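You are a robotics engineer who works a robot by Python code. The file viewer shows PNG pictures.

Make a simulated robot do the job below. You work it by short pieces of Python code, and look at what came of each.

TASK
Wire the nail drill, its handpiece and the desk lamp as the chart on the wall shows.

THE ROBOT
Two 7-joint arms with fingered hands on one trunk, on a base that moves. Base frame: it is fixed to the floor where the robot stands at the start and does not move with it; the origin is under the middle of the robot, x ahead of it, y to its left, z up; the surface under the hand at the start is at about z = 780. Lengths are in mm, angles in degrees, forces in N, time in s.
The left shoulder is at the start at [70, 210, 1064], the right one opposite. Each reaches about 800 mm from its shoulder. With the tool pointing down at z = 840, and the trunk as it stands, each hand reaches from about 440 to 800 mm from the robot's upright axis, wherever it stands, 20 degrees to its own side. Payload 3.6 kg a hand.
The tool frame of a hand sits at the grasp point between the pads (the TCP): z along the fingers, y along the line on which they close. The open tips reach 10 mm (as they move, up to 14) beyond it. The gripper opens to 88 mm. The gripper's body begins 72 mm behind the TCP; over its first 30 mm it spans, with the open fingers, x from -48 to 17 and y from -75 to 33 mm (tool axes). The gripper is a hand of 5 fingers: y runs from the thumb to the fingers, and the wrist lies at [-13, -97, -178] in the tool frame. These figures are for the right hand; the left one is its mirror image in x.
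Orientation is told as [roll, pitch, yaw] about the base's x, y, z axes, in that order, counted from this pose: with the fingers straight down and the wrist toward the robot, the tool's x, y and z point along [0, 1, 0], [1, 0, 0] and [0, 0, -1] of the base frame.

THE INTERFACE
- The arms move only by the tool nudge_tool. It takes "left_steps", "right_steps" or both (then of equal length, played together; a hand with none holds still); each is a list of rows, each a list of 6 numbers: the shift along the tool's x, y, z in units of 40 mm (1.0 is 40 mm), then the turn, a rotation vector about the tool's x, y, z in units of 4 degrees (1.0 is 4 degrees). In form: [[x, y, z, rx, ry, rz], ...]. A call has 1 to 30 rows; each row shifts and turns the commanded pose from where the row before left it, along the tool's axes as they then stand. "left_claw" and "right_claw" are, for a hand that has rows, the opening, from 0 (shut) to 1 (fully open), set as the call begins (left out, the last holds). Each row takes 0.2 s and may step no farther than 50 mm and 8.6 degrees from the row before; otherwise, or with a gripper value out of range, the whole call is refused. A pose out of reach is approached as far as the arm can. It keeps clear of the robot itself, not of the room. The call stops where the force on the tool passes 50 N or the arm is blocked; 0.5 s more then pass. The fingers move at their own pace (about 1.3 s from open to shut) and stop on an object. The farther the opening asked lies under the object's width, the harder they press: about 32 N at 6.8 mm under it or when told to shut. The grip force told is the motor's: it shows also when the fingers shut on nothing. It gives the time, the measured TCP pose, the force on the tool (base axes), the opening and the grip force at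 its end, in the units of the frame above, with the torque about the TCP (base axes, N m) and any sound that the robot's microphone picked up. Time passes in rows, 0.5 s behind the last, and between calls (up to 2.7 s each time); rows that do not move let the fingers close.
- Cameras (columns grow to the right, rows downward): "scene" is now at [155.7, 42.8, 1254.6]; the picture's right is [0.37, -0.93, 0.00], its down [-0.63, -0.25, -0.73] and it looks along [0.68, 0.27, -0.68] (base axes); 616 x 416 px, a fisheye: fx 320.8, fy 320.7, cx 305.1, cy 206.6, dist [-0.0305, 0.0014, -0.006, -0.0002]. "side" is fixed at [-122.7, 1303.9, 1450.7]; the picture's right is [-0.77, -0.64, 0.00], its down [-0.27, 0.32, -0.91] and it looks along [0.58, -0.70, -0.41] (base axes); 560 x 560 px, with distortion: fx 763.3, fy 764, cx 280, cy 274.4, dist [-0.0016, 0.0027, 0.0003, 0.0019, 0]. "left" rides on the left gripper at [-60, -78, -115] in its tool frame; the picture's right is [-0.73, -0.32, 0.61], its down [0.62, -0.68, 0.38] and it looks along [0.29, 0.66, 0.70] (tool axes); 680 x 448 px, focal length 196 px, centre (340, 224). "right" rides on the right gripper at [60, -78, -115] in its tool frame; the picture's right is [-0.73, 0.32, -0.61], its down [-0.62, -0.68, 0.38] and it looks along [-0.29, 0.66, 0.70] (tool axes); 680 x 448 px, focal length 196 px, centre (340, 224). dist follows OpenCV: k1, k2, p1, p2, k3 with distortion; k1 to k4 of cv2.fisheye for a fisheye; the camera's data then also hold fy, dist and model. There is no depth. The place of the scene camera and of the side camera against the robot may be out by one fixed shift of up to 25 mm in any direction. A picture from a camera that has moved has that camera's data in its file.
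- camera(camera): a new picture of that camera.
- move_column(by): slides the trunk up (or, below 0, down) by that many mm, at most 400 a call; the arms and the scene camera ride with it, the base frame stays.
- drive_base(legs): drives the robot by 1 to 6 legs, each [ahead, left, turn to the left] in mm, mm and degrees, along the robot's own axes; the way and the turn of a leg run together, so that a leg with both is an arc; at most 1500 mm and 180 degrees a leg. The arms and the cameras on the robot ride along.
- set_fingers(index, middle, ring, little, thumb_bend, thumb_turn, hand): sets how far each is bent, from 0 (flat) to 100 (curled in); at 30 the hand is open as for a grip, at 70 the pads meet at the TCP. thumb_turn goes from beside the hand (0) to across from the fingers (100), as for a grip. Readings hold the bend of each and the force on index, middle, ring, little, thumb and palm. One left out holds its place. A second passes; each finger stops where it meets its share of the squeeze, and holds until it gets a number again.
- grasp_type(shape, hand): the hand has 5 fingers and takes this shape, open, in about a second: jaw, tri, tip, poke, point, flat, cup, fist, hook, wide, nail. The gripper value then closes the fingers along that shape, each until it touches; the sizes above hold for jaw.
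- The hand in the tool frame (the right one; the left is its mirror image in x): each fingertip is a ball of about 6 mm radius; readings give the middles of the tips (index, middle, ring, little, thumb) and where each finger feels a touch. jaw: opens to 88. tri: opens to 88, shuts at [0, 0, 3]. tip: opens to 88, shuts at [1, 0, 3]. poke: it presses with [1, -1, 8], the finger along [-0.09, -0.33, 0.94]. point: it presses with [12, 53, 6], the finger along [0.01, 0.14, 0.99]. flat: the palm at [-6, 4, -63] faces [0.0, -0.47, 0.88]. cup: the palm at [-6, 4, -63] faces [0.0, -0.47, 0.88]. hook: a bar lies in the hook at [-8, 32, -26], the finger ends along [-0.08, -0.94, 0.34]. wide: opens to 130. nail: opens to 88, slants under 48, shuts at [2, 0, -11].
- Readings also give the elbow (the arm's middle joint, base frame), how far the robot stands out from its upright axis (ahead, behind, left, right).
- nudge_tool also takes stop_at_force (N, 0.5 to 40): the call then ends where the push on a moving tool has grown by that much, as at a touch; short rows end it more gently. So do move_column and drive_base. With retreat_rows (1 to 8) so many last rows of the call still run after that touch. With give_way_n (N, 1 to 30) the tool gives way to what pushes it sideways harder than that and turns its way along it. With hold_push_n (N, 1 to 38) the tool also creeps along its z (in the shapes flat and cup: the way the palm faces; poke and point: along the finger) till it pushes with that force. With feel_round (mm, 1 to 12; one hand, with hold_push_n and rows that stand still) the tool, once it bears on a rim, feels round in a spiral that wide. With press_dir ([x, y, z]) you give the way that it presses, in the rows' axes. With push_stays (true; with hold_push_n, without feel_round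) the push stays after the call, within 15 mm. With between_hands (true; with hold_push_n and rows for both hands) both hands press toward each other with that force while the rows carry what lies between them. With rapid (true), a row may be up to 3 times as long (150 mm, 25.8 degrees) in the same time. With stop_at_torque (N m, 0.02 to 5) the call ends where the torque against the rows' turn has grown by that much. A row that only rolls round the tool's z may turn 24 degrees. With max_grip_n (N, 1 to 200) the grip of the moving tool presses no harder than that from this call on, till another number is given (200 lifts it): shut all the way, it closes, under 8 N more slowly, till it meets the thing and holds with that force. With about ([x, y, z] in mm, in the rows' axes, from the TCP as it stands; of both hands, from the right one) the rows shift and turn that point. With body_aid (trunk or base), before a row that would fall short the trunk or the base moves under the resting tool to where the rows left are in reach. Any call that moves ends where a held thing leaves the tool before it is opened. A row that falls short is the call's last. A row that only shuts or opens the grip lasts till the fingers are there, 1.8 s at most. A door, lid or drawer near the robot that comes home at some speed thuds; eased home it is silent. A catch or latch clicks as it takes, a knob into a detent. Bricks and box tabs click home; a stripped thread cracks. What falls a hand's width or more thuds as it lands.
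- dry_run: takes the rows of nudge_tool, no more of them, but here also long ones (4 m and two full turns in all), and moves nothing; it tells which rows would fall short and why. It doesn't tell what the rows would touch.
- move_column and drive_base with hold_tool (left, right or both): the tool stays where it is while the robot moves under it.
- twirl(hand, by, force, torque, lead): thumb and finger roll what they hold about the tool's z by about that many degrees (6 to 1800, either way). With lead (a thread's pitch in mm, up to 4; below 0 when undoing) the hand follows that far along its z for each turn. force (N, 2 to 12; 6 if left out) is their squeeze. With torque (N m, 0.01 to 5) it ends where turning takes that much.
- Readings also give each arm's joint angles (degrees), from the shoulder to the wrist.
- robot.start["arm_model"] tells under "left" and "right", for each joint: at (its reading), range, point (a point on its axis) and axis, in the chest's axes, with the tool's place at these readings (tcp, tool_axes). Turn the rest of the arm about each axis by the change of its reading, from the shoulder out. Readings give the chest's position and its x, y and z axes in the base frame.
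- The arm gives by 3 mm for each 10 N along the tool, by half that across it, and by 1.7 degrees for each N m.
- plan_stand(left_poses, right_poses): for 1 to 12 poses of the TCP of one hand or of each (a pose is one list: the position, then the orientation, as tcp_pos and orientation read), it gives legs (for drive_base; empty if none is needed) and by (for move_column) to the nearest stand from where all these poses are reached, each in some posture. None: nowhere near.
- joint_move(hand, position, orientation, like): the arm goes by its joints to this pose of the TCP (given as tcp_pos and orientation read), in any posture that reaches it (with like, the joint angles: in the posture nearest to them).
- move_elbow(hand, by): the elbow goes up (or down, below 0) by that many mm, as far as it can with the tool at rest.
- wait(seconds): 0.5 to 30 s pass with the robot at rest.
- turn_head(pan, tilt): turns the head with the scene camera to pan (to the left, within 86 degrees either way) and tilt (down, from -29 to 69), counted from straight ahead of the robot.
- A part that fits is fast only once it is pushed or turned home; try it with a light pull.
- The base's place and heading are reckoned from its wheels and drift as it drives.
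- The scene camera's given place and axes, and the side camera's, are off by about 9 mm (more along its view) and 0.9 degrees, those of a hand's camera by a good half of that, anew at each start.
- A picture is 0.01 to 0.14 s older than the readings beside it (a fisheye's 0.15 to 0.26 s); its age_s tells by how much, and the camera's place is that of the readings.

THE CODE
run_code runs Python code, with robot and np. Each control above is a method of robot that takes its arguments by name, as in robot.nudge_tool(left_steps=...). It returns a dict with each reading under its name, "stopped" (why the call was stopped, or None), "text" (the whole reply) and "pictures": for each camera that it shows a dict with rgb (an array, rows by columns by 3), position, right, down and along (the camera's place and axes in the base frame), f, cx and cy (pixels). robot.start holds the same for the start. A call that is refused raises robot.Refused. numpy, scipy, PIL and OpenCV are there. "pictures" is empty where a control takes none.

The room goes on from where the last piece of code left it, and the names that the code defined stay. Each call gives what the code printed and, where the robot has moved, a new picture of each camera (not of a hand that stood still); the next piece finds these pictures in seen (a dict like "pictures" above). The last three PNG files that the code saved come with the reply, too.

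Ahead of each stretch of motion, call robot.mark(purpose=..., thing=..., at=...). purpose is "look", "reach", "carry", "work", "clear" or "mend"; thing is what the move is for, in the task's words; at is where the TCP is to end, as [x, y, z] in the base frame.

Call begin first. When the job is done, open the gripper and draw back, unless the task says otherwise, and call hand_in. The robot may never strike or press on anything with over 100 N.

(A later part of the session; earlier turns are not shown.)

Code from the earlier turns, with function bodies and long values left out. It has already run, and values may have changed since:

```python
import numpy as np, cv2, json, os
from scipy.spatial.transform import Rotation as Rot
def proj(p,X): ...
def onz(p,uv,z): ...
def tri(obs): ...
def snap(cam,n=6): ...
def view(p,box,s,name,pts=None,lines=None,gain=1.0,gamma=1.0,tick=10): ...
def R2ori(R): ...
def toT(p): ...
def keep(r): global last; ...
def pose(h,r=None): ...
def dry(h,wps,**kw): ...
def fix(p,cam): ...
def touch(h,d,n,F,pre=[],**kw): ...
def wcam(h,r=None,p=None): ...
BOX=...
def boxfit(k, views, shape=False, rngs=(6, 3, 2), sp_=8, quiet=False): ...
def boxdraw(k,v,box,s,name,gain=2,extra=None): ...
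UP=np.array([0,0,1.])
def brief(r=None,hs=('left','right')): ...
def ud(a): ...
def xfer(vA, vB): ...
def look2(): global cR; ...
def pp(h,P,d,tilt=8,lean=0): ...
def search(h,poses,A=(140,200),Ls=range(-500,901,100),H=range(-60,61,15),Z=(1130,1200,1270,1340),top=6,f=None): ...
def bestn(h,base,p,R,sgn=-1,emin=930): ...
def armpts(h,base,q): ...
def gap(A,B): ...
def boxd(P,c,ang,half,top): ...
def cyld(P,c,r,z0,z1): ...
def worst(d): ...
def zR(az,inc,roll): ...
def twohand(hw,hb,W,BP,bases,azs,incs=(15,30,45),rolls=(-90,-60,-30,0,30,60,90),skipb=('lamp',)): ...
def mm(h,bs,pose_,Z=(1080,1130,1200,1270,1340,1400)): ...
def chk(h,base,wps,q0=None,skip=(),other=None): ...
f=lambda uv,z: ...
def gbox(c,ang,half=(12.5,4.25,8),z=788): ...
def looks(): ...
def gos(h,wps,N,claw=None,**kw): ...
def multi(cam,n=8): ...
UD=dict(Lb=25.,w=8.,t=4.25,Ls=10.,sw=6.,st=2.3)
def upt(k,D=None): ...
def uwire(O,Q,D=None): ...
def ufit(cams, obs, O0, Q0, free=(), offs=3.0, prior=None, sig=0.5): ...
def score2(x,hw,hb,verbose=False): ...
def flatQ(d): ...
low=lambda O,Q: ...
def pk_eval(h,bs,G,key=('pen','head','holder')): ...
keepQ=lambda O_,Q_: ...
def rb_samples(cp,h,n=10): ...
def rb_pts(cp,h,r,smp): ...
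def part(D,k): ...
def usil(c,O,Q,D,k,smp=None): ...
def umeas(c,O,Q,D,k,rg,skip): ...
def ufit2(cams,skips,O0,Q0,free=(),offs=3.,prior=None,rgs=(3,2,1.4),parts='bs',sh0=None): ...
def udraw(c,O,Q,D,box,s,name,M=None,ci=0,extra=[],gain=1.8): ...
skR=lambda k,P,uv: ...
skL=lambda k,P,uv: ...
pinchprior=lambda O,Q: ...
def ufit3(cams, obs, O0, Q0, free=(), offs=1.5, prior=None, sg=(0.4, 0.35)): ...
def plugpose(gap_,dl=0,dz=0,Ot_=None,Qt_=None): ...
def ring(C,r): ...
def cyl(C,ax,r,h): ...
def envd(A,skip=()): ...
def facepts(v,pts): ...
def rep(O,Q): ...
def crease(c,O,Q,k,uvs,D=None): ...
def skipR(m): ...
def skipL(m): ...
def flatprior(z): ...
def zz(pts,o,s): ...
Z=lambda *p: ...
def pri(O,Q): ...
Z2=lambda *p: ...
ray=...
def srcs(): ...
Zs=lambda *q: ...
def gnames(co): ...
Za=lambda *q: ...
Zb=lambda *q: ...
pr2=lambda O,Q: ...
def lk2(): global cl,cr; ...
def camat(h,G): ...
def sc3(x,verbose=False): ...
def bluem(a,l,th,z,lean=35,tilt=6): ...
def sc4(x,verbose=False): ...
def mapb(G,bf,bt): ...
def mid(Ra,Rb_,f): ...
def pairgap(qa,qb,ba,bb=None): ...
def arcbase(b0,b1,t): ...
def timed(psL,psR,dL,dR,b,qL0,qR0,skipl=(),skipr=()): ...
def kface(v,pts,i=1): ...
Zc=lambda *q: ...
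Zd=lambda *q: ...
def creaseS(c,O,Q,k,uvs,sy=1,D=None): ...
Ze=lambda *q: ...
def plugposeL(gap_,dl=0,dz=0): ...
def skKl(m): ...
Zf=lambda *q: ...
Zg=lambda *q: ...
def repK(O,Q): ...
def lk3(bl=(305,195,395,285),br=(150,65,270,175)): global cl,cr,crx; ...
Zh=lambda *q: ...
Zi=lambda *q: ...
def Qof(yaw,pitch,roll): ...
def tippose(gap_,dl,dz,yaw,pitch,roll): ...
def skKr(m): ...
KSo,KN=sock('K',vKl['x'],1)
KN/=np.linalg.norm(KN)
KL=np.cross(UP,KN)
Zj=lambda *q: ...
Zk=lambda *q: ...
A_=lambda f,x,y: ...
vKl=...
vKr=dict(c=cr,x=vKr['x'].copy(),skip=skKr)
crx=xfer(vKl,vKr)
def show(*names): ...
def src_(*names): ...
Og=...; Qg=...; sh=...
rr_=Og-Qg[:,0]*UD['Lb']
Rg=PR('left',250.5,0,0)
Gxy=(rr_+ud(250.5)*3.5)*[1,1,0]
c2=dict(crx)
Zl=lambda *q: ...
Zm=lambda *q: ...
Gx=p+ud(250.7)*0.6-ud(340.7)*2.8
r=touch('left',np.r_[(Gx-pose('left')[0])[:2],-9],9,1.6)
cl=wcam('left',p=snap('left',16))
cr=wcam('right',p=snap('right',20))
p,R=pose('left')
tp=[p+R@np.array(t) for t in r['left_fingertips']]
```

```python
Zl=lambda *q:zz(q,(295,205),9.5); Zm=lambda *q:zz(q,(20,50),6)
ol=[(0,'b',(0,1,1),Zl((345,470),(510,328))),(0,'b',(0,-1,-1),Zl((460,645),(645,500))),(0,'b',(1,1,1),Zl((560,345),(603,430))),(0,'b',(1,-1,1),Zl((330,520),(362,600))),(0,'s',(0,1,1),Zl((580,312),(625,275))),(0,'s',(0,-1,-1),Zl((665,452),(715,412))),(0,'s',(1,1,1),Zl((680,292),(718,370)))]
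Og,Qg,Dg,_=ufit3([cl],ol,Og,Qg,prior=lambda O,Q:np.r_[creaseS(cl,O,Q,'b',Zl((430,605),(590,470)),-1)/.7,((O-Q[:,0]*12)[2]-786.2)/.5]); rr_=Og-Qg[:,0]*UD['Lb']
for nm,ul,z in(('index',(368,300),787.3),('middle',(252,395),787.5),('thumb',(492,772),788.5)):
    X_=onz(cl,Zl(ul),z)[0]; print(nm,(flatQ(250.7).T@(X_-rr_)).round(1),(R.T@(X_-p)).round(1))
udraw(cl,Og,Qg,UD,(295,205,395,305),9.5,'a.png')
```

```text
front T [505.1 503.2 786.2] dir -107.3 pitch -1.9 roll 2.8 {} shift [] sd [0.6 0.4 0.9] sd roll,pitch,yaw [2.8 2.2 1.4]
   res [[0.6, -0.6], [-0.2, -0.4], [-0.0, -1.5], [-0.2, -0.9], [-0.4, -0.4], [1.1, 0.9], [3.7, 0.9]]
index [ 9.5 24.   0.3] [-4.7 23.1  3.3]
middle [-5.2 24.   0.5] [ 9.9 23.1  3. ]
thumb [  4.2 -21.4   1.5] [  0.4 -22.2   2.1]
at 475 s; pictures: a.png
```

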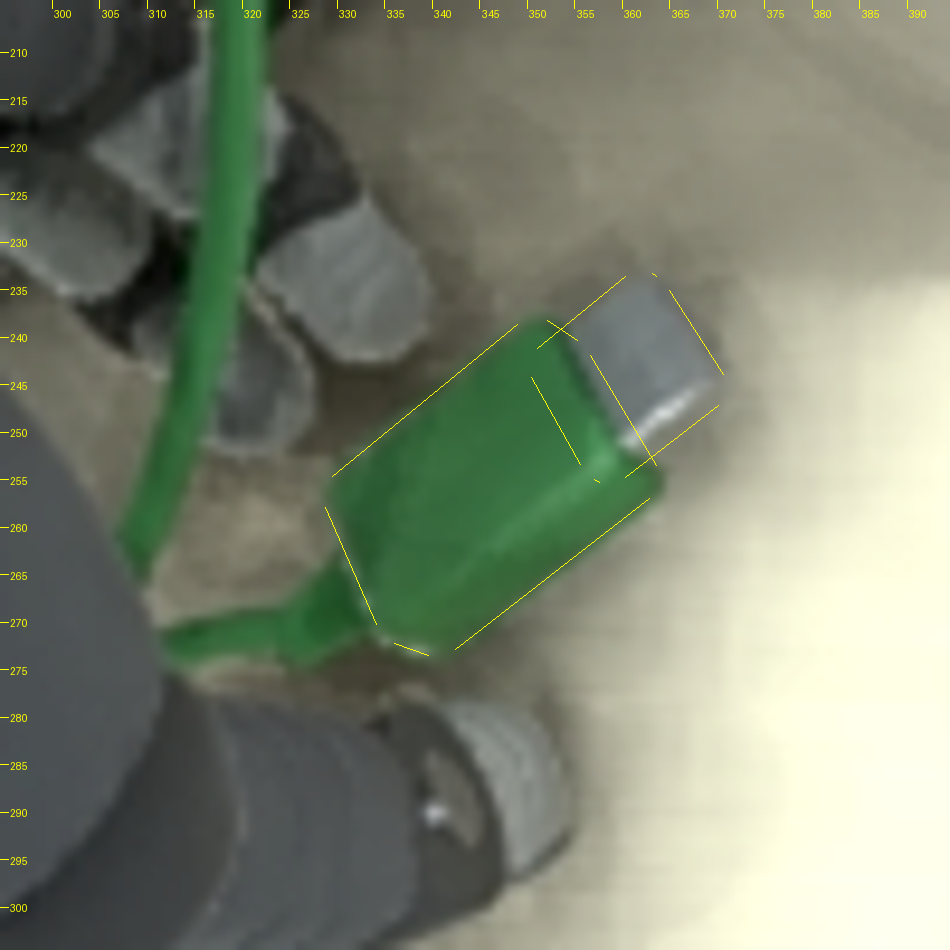

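```python
r=keep(robot.nudge_tool(left_steps=[[0]*6]*2,left_claw=0.0,max_grip_n=6)); brief(r,('left',)); print(r.get('left_touch'),r['left_fingertips'],r['left_bend'])
cl=wcam('left',p=snap('left',16)); cr=wcam('right',p=snap('right',20)); crx['rgb']=cr['rgb']; c2['rgb']=cr['rgb']; p,R=pose('left')
tp=[p+R@np.array(t) for t in r['left_fingertips']]
view(cl,(295,205,395,305),9.5,'a.png',gain=2.2,gamma=.9,tick=5,pts=proj(cl,tp),lines=[proj(cl,L) for L in uwire(Og,Qg)]); 
view(cr,(20,50,200,190),6,'b.png',gain=2.2,gamma=.9,tick=10,pts=proj(c2,tp),lines=[proj(c2,L) for L in uwire(Og,Qg)])
```

```text
t 476.2 stopped: None base [123.4, 181.3, 39.3] chest [126.1, 186.9, 1328.7]
left T [511.6 522.2 790.7] ori [-0.3, 0.1, 2.3] F [0.1, -0.7, 0.5] M [0.03, 0.01, -0.01] open 10.9 grip 6.3 
    q [53.6, 56.2, -111.6, 84.2, -1.3, -4.4, 73.0] ff [2.2, 2.2, 0.1, 0.0, 4.3, 0.0]
[[-7.6, 6.7, 2.7], [6.8, 2.2, 4.3], None, None, [-0.9, -10.3, 2.2]] [[-6.7, 11.4, 3.1], [6.5, 7.1, 2.7], [20.8, -5.5, -47.3], [29.4, -7.1, -53.5], [-0.2, -14.8, 1.4]] [66.0, 69.0, 96.0, 97.0, 62.0, 100.0]
at 476 s; pictures: scene, left, side, a.png, b.png
```

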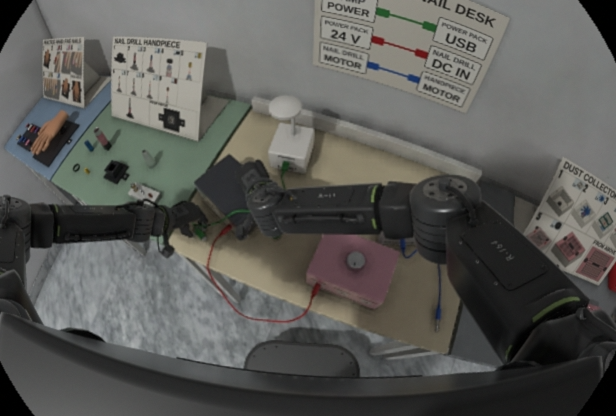

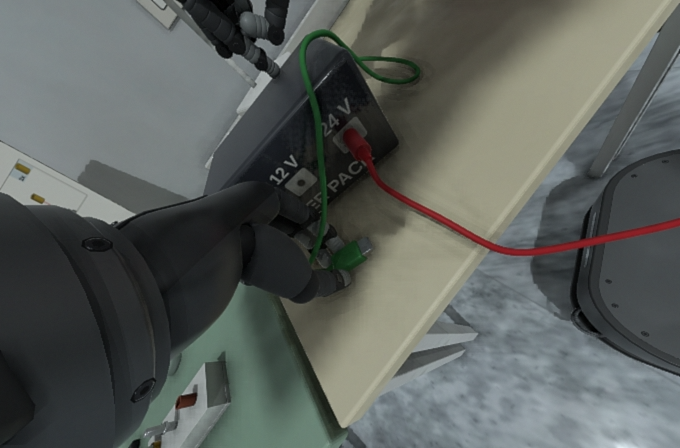

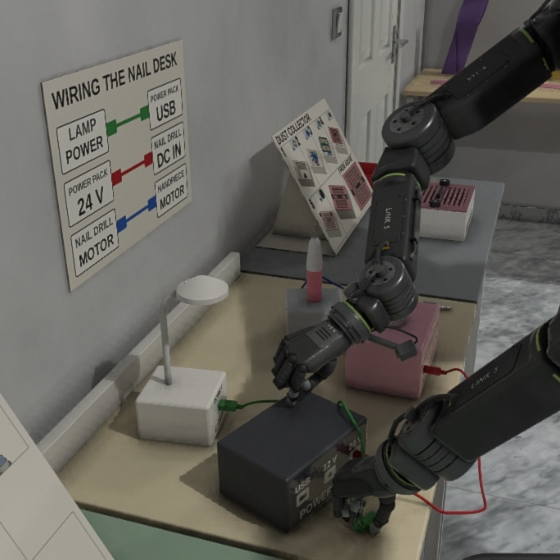

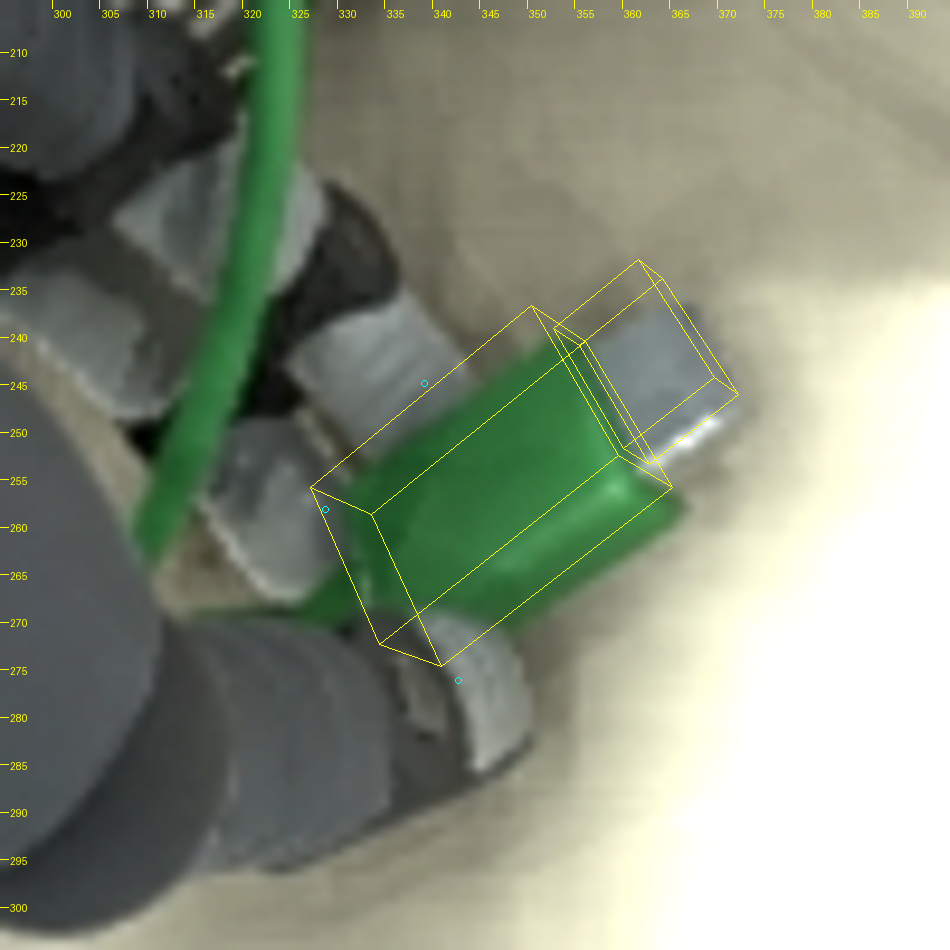

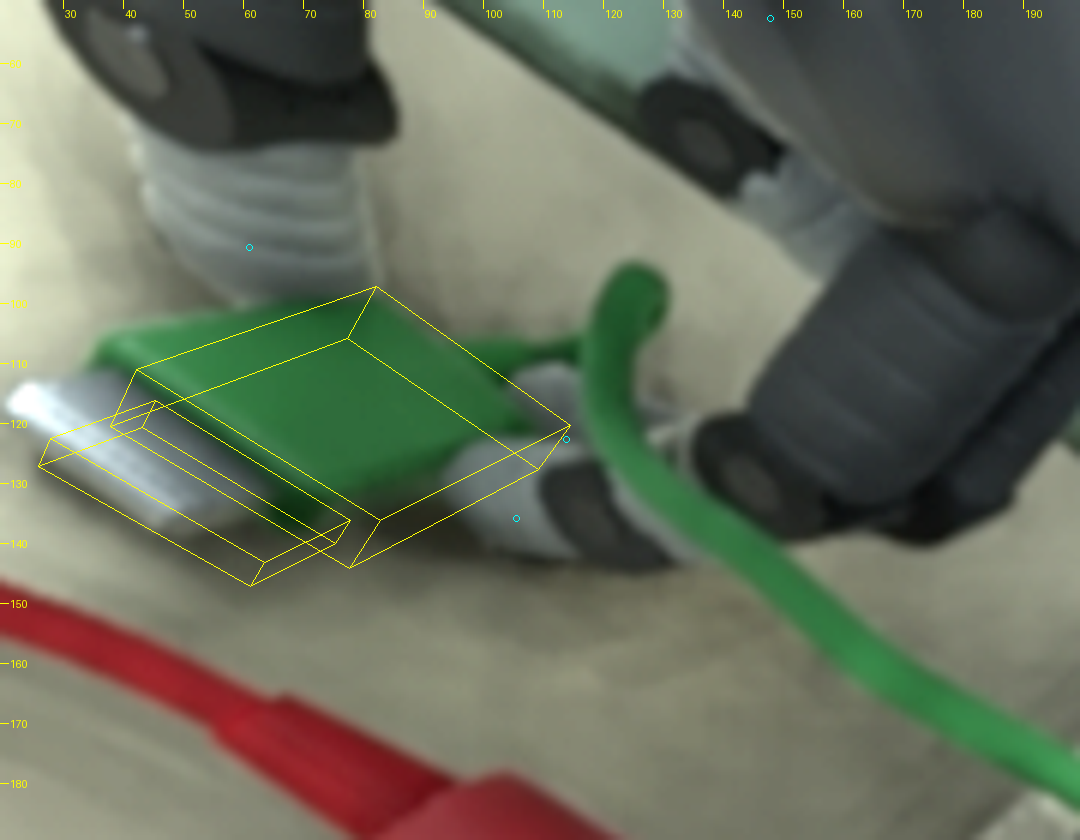

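```python
Zl=lambda *q:zz(q,(295,205),9.5); Zm=lambda *q:zz(q,(20,50),6)
ol=[(0,'b',(0,1,1),Zl((370,470),(535,350))),(0,'b',(0,-1,-1),Zl((530,625),(675,528))),(0,'b',(1,1,1),Zl((582,358),(630,450))),(0,'s',(0,1,1),Zl((610,335),(660,303))),(0,'s',(0,-1,-1),Zl((680,478),(735,438))),(0,'s',(1,1,1),Zl((702,315),(740,395))),
(1,'b',(0,-1,1),Zm((120,328),(290,298))),(1,'b',(1,-1,1),Zm((410,318),(510,405))),(1,'b',(0,1,-1),Zm((330,515),(440,470))),(1,'s',(1,1,-1),Zm((30,425),(165,532))),(1,'b',(2,1,-1),Zm((92,352)))]
O_,Q_,_,sh2=ufit3([cl,c2],ol,Og,flatQ(246),offs=1.5,prior=lambda O,Q:np.r_[creaseS(cl,O,Q,'b',Zl((500,570),(615,490)),-1)/.7,((O-Q[:,0]*12)[2]-786.4)/.8])
OtL=R.T@(O_-p); QtL=R.T@Q_; print(OtL.round(1),QtL.round(3))
udraw(cl,O_,Q_,UD,(295,205,395,305),9.5,'a.png',gain=2.2); udraw(c2,O_+sh2[1],Q_,UD,(10,50,190,190),6,'b.png',gain=2.2)
for g in(0,10,25,40): P_,R_=plugposeL(g); print(g,toT(P_).round(1),R2ori(R_).round(1))
print(np.round(robot.start['arm_model']['left']['range']).tolist())
```

```text
front T [500.9 502.9 786.9] dir -112.2 pitch 1.5 roll -5.6 {} shift [[-0.9  4.4 -3.3]] sd [0.5 0.3 0.8] sd roll,pitch,yaw [1.8 1.1 0.8]
   res [[-2.0, -0.8], [0.2, 1.2], [-2.5, 0.4], [-0.7, 0.5], [-0.0, -0.2], [0.3, 0.5], [-0.1, -0.7], [0.5, 0.0], [0.5, 4.4], [-2.9, 1.2], [0.5]]
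[-21.7  -3.6   4. ] [[-1.   -0.05  0.02]
 [-0.05  0.99  0.1 ]
 [-0.02  0.1  -0.99]]
0 [558.  553.8 824.8] [ 1.  -5.5 92.4]
10 [548.7 557.5 824.8] [ 1.  -5.5 92.4]
25 [534.8 563.2 824.8] [ 1.  -5.5 92.4]
40 [520.9 568.8 824.8] [ 1.  -5.5 92.4]
[[-66.0, 170.0], [-23.0, 147.0], [-147.0, 147.0], [2.0, 144.0], [-164.0, 164.0], [-81.0, 81.0], [-172.0, 172.0]]
at 476 s; pictures: a.png, b.png
```

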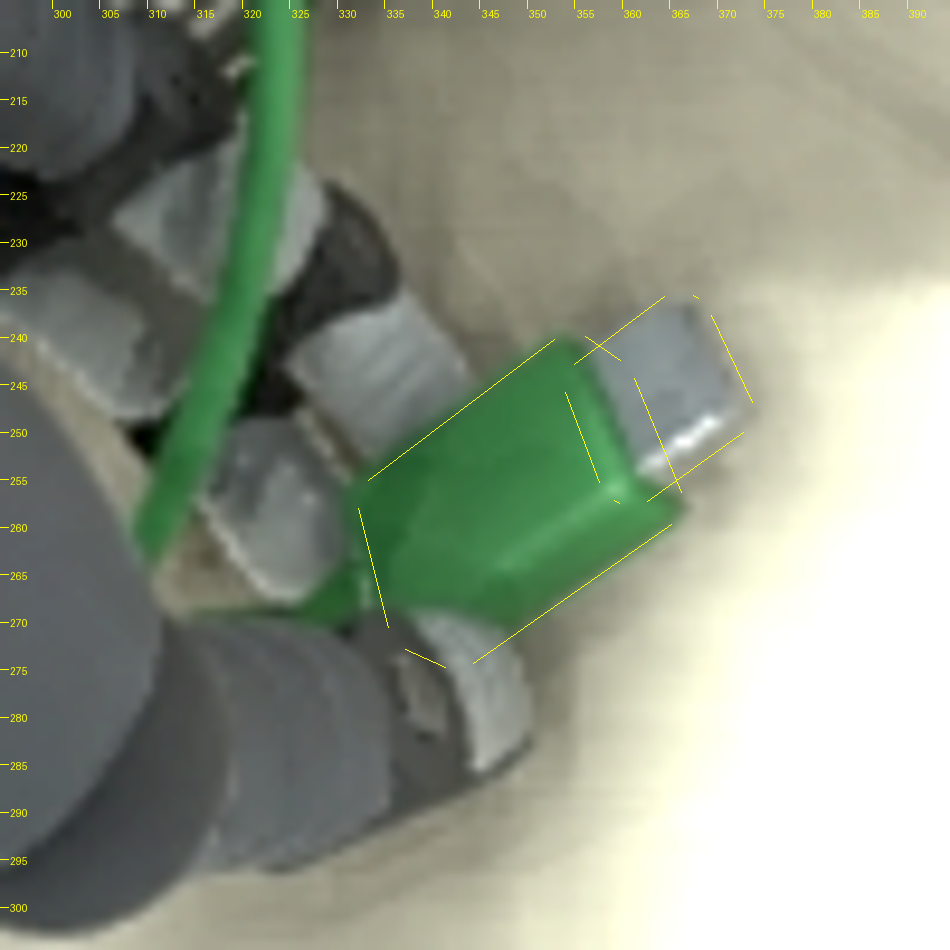

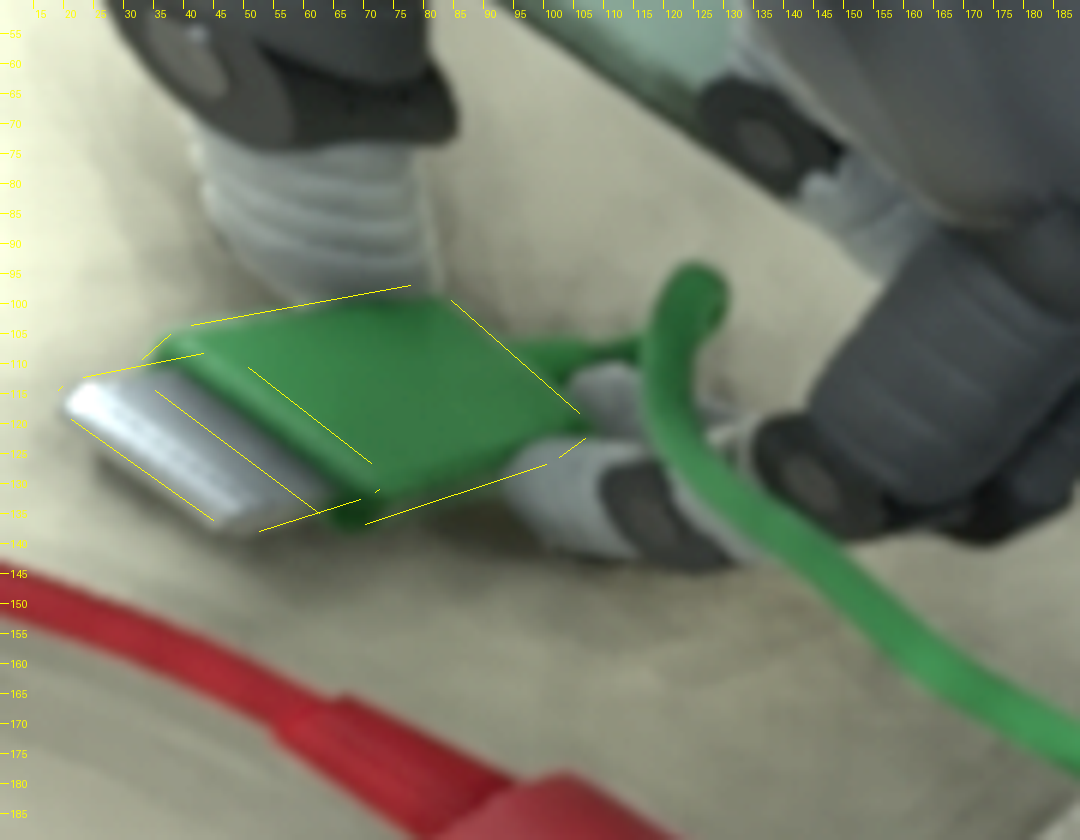

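```python
QtL=R.T@flatQ(247.8)@Rot.from_euler('x',-2,degrees=True).as_matrix(); OtL=np.array([-21.4,-3.3,4.3])
P1,R1=plugposeL(16); p,R=pose('left')
W=[(p+UP*16,mid(R,R1,.04)),(p+UP*42+KL*12+KN*3,mid(R,R1,.45)),(P1-KN*9+UP*6-KL*7,mid(R,R1,.88)),(P1,R1)]
for w in W: print(toT(w[0]).round(),'dist to face %.0f'%((KSo-w[0])@KN))
print(R2ori(R1)); dry('left',W+[plugposeL(-9)])
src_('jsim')
```

```text
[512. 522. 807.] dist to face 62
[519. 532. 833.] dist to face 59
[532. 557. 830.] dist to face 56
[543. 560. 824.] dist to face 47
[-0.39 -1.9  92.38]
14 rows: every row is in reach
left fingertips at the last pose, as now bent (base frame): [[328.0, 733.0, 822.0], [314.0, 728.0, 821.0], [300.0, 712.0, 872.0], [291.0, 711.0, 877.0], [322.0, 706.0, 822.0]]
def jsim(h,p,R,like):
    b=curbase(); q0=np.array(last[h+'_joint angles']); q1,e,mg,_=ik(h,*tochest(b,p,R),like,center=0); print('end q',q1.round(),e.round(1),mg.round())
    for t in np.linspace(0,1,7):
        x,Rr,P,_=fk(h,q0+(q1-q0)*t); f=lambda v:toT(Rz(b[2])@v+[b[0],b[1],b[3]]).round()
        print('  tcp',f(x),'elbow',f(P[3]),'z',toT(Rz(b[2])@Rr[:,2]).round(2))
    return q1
at 476 s; pictures: scene, side
```

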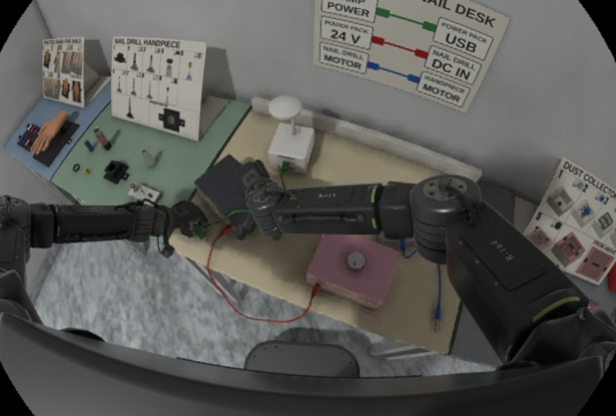

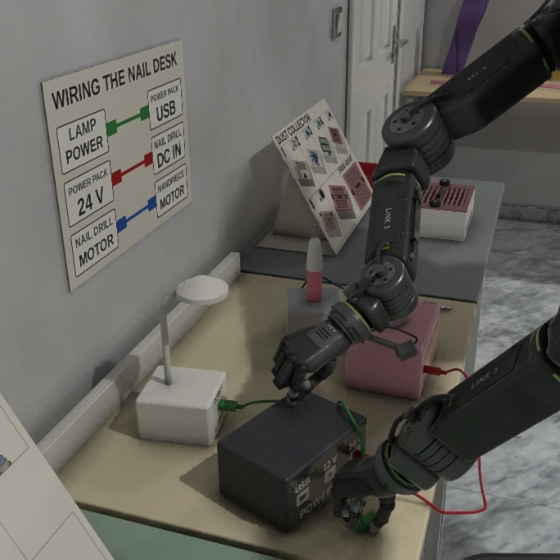

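```python
robot.mark(purpose='carry',thing='green USB plug to the power pack USB socket',at=P1.round().tolist())
r=gos('left',W,20,claw=0.0,max_grip_n=7.5); brief(r,('right',)); print(r.get('left_touch'),r['left_fingertips'])
cl=wcam('left',p=snap('left',16)); cr=wcam('right',p=snap('right',20)); crx['rgb']=cr['rgb']; c2['rgb']=cr['rgb']; p,R=pose('left'); ss=fix(snap('side',16),'side')
view(cl,(280,170,420,310),7,'a.png',gain=2.2,gamma=.9,tick=10,lines=[proj(cl,L) for L in uwire(p+R@OtL,R@QtL)]); 
view(cr,(100,20,320,200),5,'b.png',gain=2.2,gamma=.9,tick=10,lines=[proj(c2,L) for L in uwire(p+R@OtL,R@QtL)]); view(ss,(270,440,390,540),9,'c.png',gain=1.8,tick=10)
```

```text
t 480.7 stopped: None base [123.4, 181.3, 39.3] chest [126.5, 186.7, 1328.9]
left T [542.3 560.2 823.9] ori [-0.3, -1.9, 92.3] F [1.3, -0.5, 0.1] M [0.0, -0.02, -0.01] open 7.5 grip 5.2 
    q [41.8, 46.3, -85.5, 89.6, 15.0, -75.8, 120.0] ff [2.7, 2.5, 0.0, 0.0, 5.7, 0.1]
t 480.7 stopped: None base [123.4, 181.3, 39.3] chest [126.5, 186.7, 1328.9]
right T [640.7 415.9 873.5] ori [-17.8, -18.6, 82.9] F [-1.5, 6.0, 18.0] M [0.08, 0.04, -0.02] open 0.0 grip 0.0 
    q [56.2, -1.1, -108.5, 66.9, -7.9, -46.3, 78.1] ff [17.7, 0.0, 0.0, 0.0, 0.1, 0.0]
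[[-6.9, 6.6, 3.2], [6.8, 1.3, 5.1], None, None, [-1.1, -10.3, 2.4]] [[-7.2, 11.0, 4.6], [7.0, 6.4, 3.8], [20.8, -5.4, -54.2], [30.3, -5.7, -58.5], [0.3, -14.8, 2.5]]
at 485 s; pictures: scene, left, side, a.png, b.png, c.png
```

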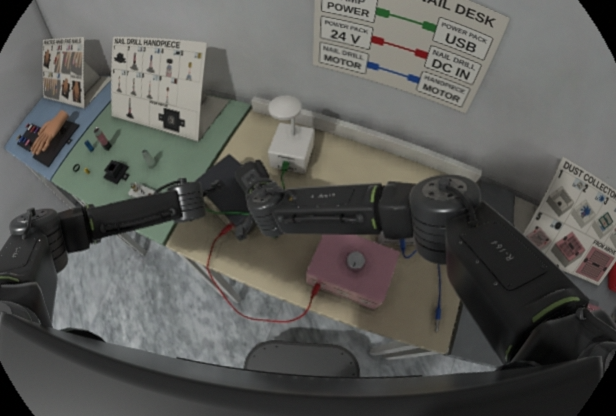

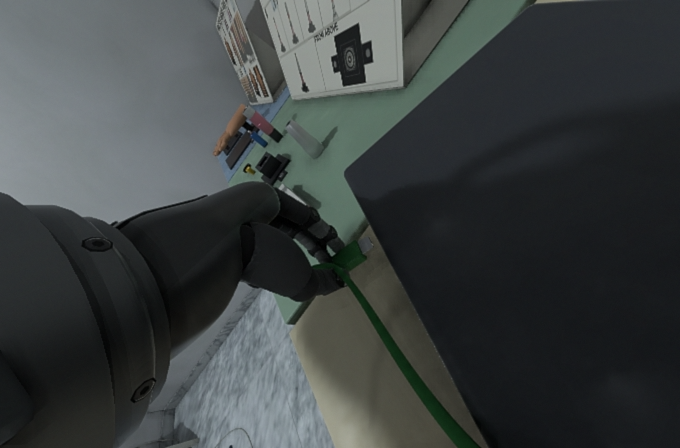

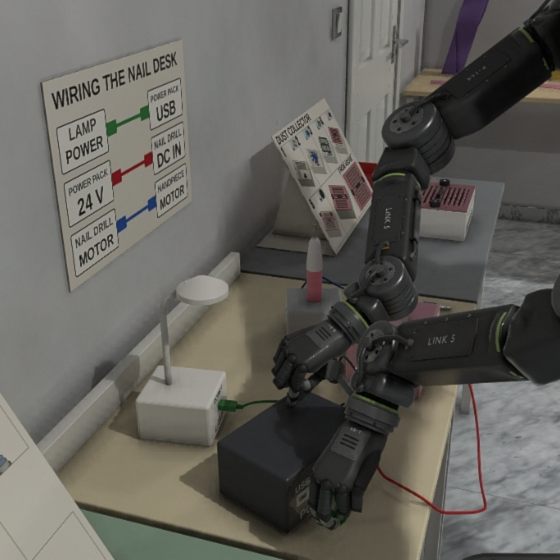

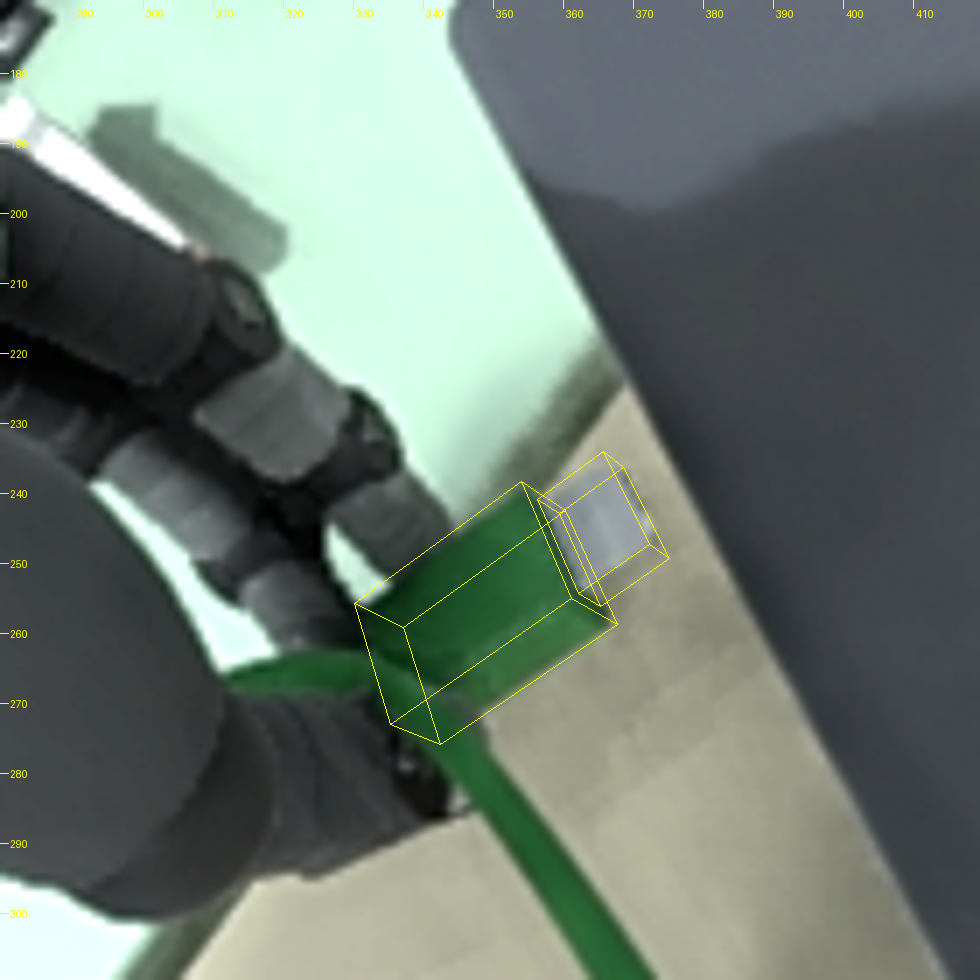

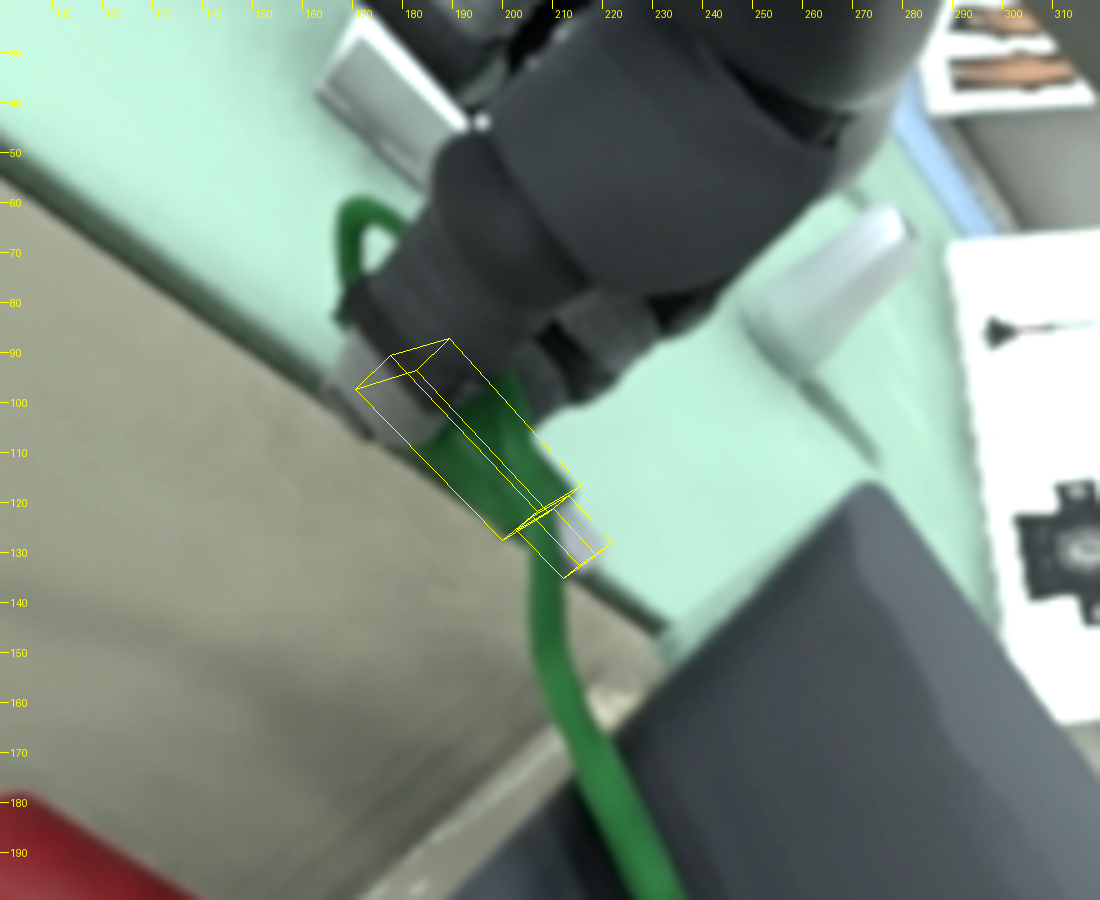

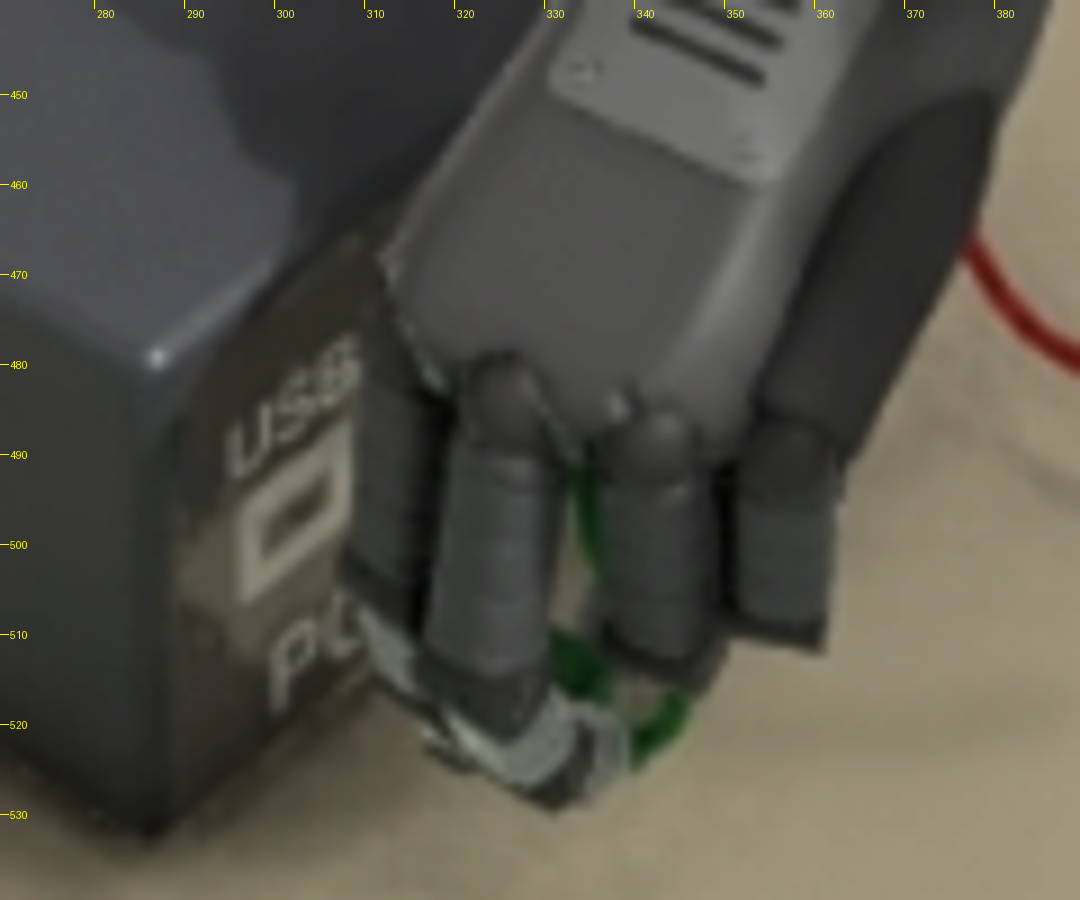

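```python
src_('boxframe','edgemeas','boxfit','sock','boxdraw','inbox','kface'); print(BOX['K']); print(vKl['x'],vKr['x'])
view(cl,(0,0,680,448),1.7,'a.png',gain=1.8,gamma=.85,tick=40); view(cr,(0,0,680,448),1.7,'b.png',gain=1.8,gamma=.85,tick=40)
```

```text
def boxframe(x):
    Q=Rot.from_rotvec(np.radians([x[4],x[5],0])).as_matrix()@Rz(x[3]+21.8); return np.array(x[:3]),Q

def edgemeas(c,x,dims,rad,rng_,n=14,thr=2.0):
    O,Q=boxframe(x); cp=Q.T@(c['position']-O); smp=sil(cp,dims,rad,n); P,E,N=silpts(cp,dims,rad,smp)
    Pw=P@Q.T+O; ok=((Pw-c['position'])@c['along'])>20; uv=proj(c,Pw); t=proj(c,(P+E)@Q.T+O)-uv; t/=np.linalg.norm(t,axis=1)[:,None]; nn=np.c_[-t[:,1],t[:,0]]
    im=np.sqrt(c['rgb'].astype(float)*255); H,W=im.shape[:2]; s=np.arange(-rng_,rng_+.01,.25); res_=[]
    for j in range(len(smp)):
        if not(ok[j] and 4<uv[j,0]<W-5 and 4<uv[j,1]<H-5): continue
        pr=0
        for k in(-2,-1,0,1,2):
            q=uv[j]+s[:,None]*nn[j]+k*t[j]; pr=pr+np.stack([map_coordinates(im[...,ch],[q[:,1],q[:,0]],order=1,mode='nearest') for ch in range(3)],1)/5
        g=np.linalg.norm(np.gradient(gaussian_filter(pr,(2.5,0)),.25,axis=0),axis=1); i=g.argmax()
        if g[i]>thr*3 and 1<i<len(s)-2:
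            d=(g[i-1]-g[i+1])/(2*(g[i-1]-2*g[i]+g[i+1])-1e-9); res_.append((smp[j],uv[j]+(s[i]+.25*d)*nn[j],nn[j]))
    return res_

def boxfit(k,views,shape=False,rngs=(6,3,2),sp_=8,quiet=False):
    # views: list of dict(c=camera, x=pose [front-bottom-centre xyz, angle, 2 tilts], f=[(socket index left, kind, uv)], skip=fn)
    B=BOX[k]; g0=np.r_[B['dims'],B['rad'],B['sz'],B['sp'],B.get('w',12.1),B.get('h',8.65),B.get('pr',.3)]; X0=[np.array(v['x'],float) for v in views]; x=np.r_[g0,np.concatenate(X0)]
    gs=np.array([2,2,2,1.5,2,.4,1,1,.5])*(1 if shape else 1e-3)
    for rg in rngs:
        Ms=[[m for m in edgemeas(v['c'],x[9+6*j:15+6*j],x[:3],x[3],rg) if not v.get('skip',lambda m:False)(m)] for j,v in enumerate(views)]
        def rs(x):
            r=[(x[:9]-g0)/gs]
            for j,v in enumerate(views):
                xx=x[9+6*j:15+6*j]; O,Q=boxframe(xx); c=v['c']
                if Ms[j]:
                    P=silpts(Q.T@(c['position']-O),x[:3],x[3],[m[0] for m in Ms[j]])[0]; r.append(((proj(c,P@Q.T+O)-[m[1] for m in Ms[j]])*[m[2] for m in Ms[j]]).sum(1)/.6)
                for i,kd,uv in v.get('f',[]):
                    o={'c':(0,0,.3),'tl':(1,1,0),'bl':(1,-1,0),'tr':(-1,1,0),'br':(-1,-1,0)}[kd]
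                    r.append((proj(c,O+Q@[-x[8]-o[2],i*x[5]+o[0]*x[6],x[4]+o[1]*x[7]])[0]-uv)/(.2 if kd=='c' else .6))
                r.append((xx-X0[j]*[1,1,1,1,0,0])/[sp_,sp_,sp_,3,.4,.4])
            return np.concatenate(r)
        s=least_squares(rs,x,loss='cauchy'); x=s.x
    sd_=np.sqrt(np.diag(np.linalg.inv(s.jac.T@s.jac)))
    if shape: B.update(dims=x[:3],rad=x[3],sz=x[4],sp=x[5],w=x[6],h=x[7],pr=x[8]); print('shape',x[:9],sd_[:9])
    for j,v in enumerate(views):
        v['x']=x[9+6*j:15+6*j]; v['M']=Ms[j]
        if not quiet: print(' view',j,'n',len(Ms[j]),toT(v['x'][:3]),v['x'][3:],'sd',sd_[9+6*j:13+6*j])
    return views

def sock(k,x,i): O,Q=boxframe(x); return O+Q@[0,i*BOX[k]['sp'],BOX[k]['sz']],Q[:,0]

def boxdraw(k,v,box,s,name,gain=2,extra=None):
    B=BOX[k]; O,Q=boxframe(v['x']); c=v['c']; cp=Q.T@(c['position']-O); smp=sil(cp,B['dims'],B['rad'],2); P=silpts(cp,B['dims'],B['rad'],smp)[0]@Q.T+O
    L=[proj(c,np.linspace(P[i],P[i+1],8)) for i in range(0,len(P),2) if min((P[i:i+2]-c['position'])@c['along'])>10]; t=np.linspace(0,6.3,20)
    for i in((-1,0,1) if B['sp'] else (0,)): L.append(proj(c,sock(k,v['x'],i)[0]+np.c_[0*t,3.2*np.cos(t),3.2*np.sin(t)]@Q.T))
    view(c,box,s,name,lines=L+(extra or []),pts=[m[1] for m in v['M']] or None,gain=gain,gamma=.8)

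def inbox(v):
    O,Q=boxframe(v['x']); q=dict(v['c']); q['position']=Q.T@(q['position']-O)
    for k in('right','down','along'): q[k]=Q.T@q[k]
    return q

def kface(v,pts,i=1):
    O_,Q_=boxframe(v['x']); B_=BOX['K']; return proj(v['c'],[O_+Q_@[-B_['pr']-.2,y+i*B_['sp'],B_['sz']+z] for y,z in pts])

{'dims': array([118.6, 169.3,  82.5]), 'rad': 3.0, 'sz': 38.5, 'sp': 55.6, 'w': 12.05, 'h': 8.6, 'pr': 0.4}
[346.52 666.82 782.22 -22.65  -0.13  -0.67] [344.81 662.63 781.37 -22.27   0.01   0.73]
at 485 s; pictures: a.png, b.png
```

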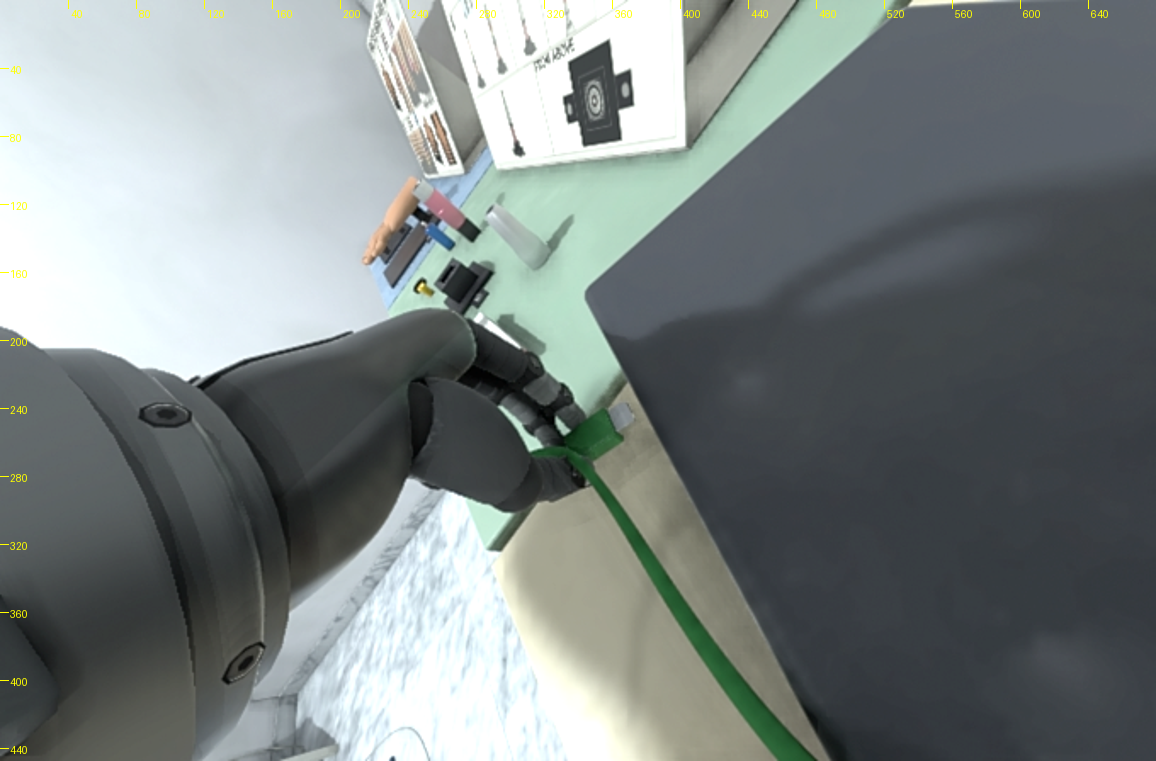

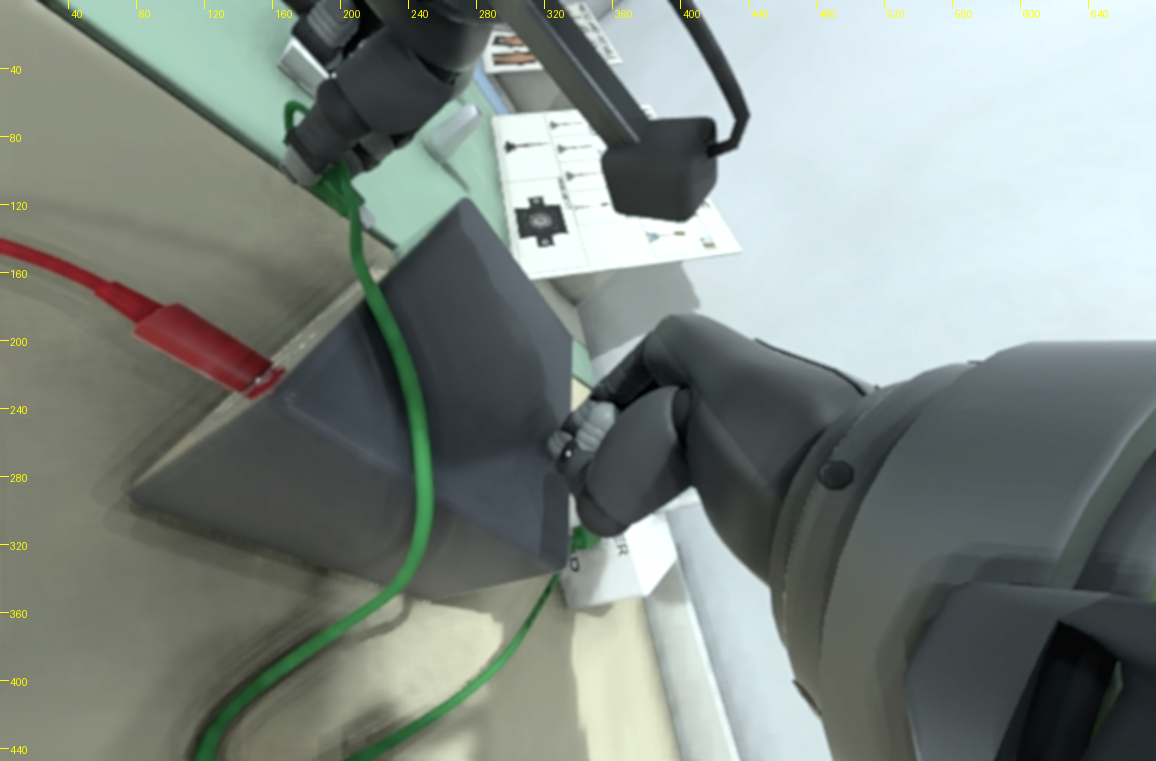

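```python
def skKr2(m): u,v=m[1]; return (u>312 and v>225) or (215<u<262 and v>325) or (205<u<232 and 150<v<182) or (130<u<170 and 200<v<240)
vKl3=dict(c=cl,x=vKl['x'].copy(),skip=lambda m:(m[1][1]>400)); vKr=dict(c=cr,x=vKr['x'].copy(),skip=skKr2); boxfit('K',[vKl3,vKr],rngs=(8,4,2,1.5),sp_=3)
view(cl,(325,222,390,285),15,'a.png',gain=2.4,gamma=.85,tick=5); view(cr,(170,85,245,175),12,'b.png',gain=2.4,gamma=.85,tick=5)
boxdraw('K',vKl3,(320,0,680,448),2.3,'c.png',gain=1.8)
```

```text
view 0 n 24 [563.84 491.04 779.4 ] [-22.22   0.01   0.16] sd [0.74 4.26 2.85 0.18]
 view 1 n 45 [564.44 487.77 781.01] [-22.17   0.     0.42] sd [0.16 0.36 0.61 0.14]
at 485 s; pictures: a.png, b.png, c.png
```

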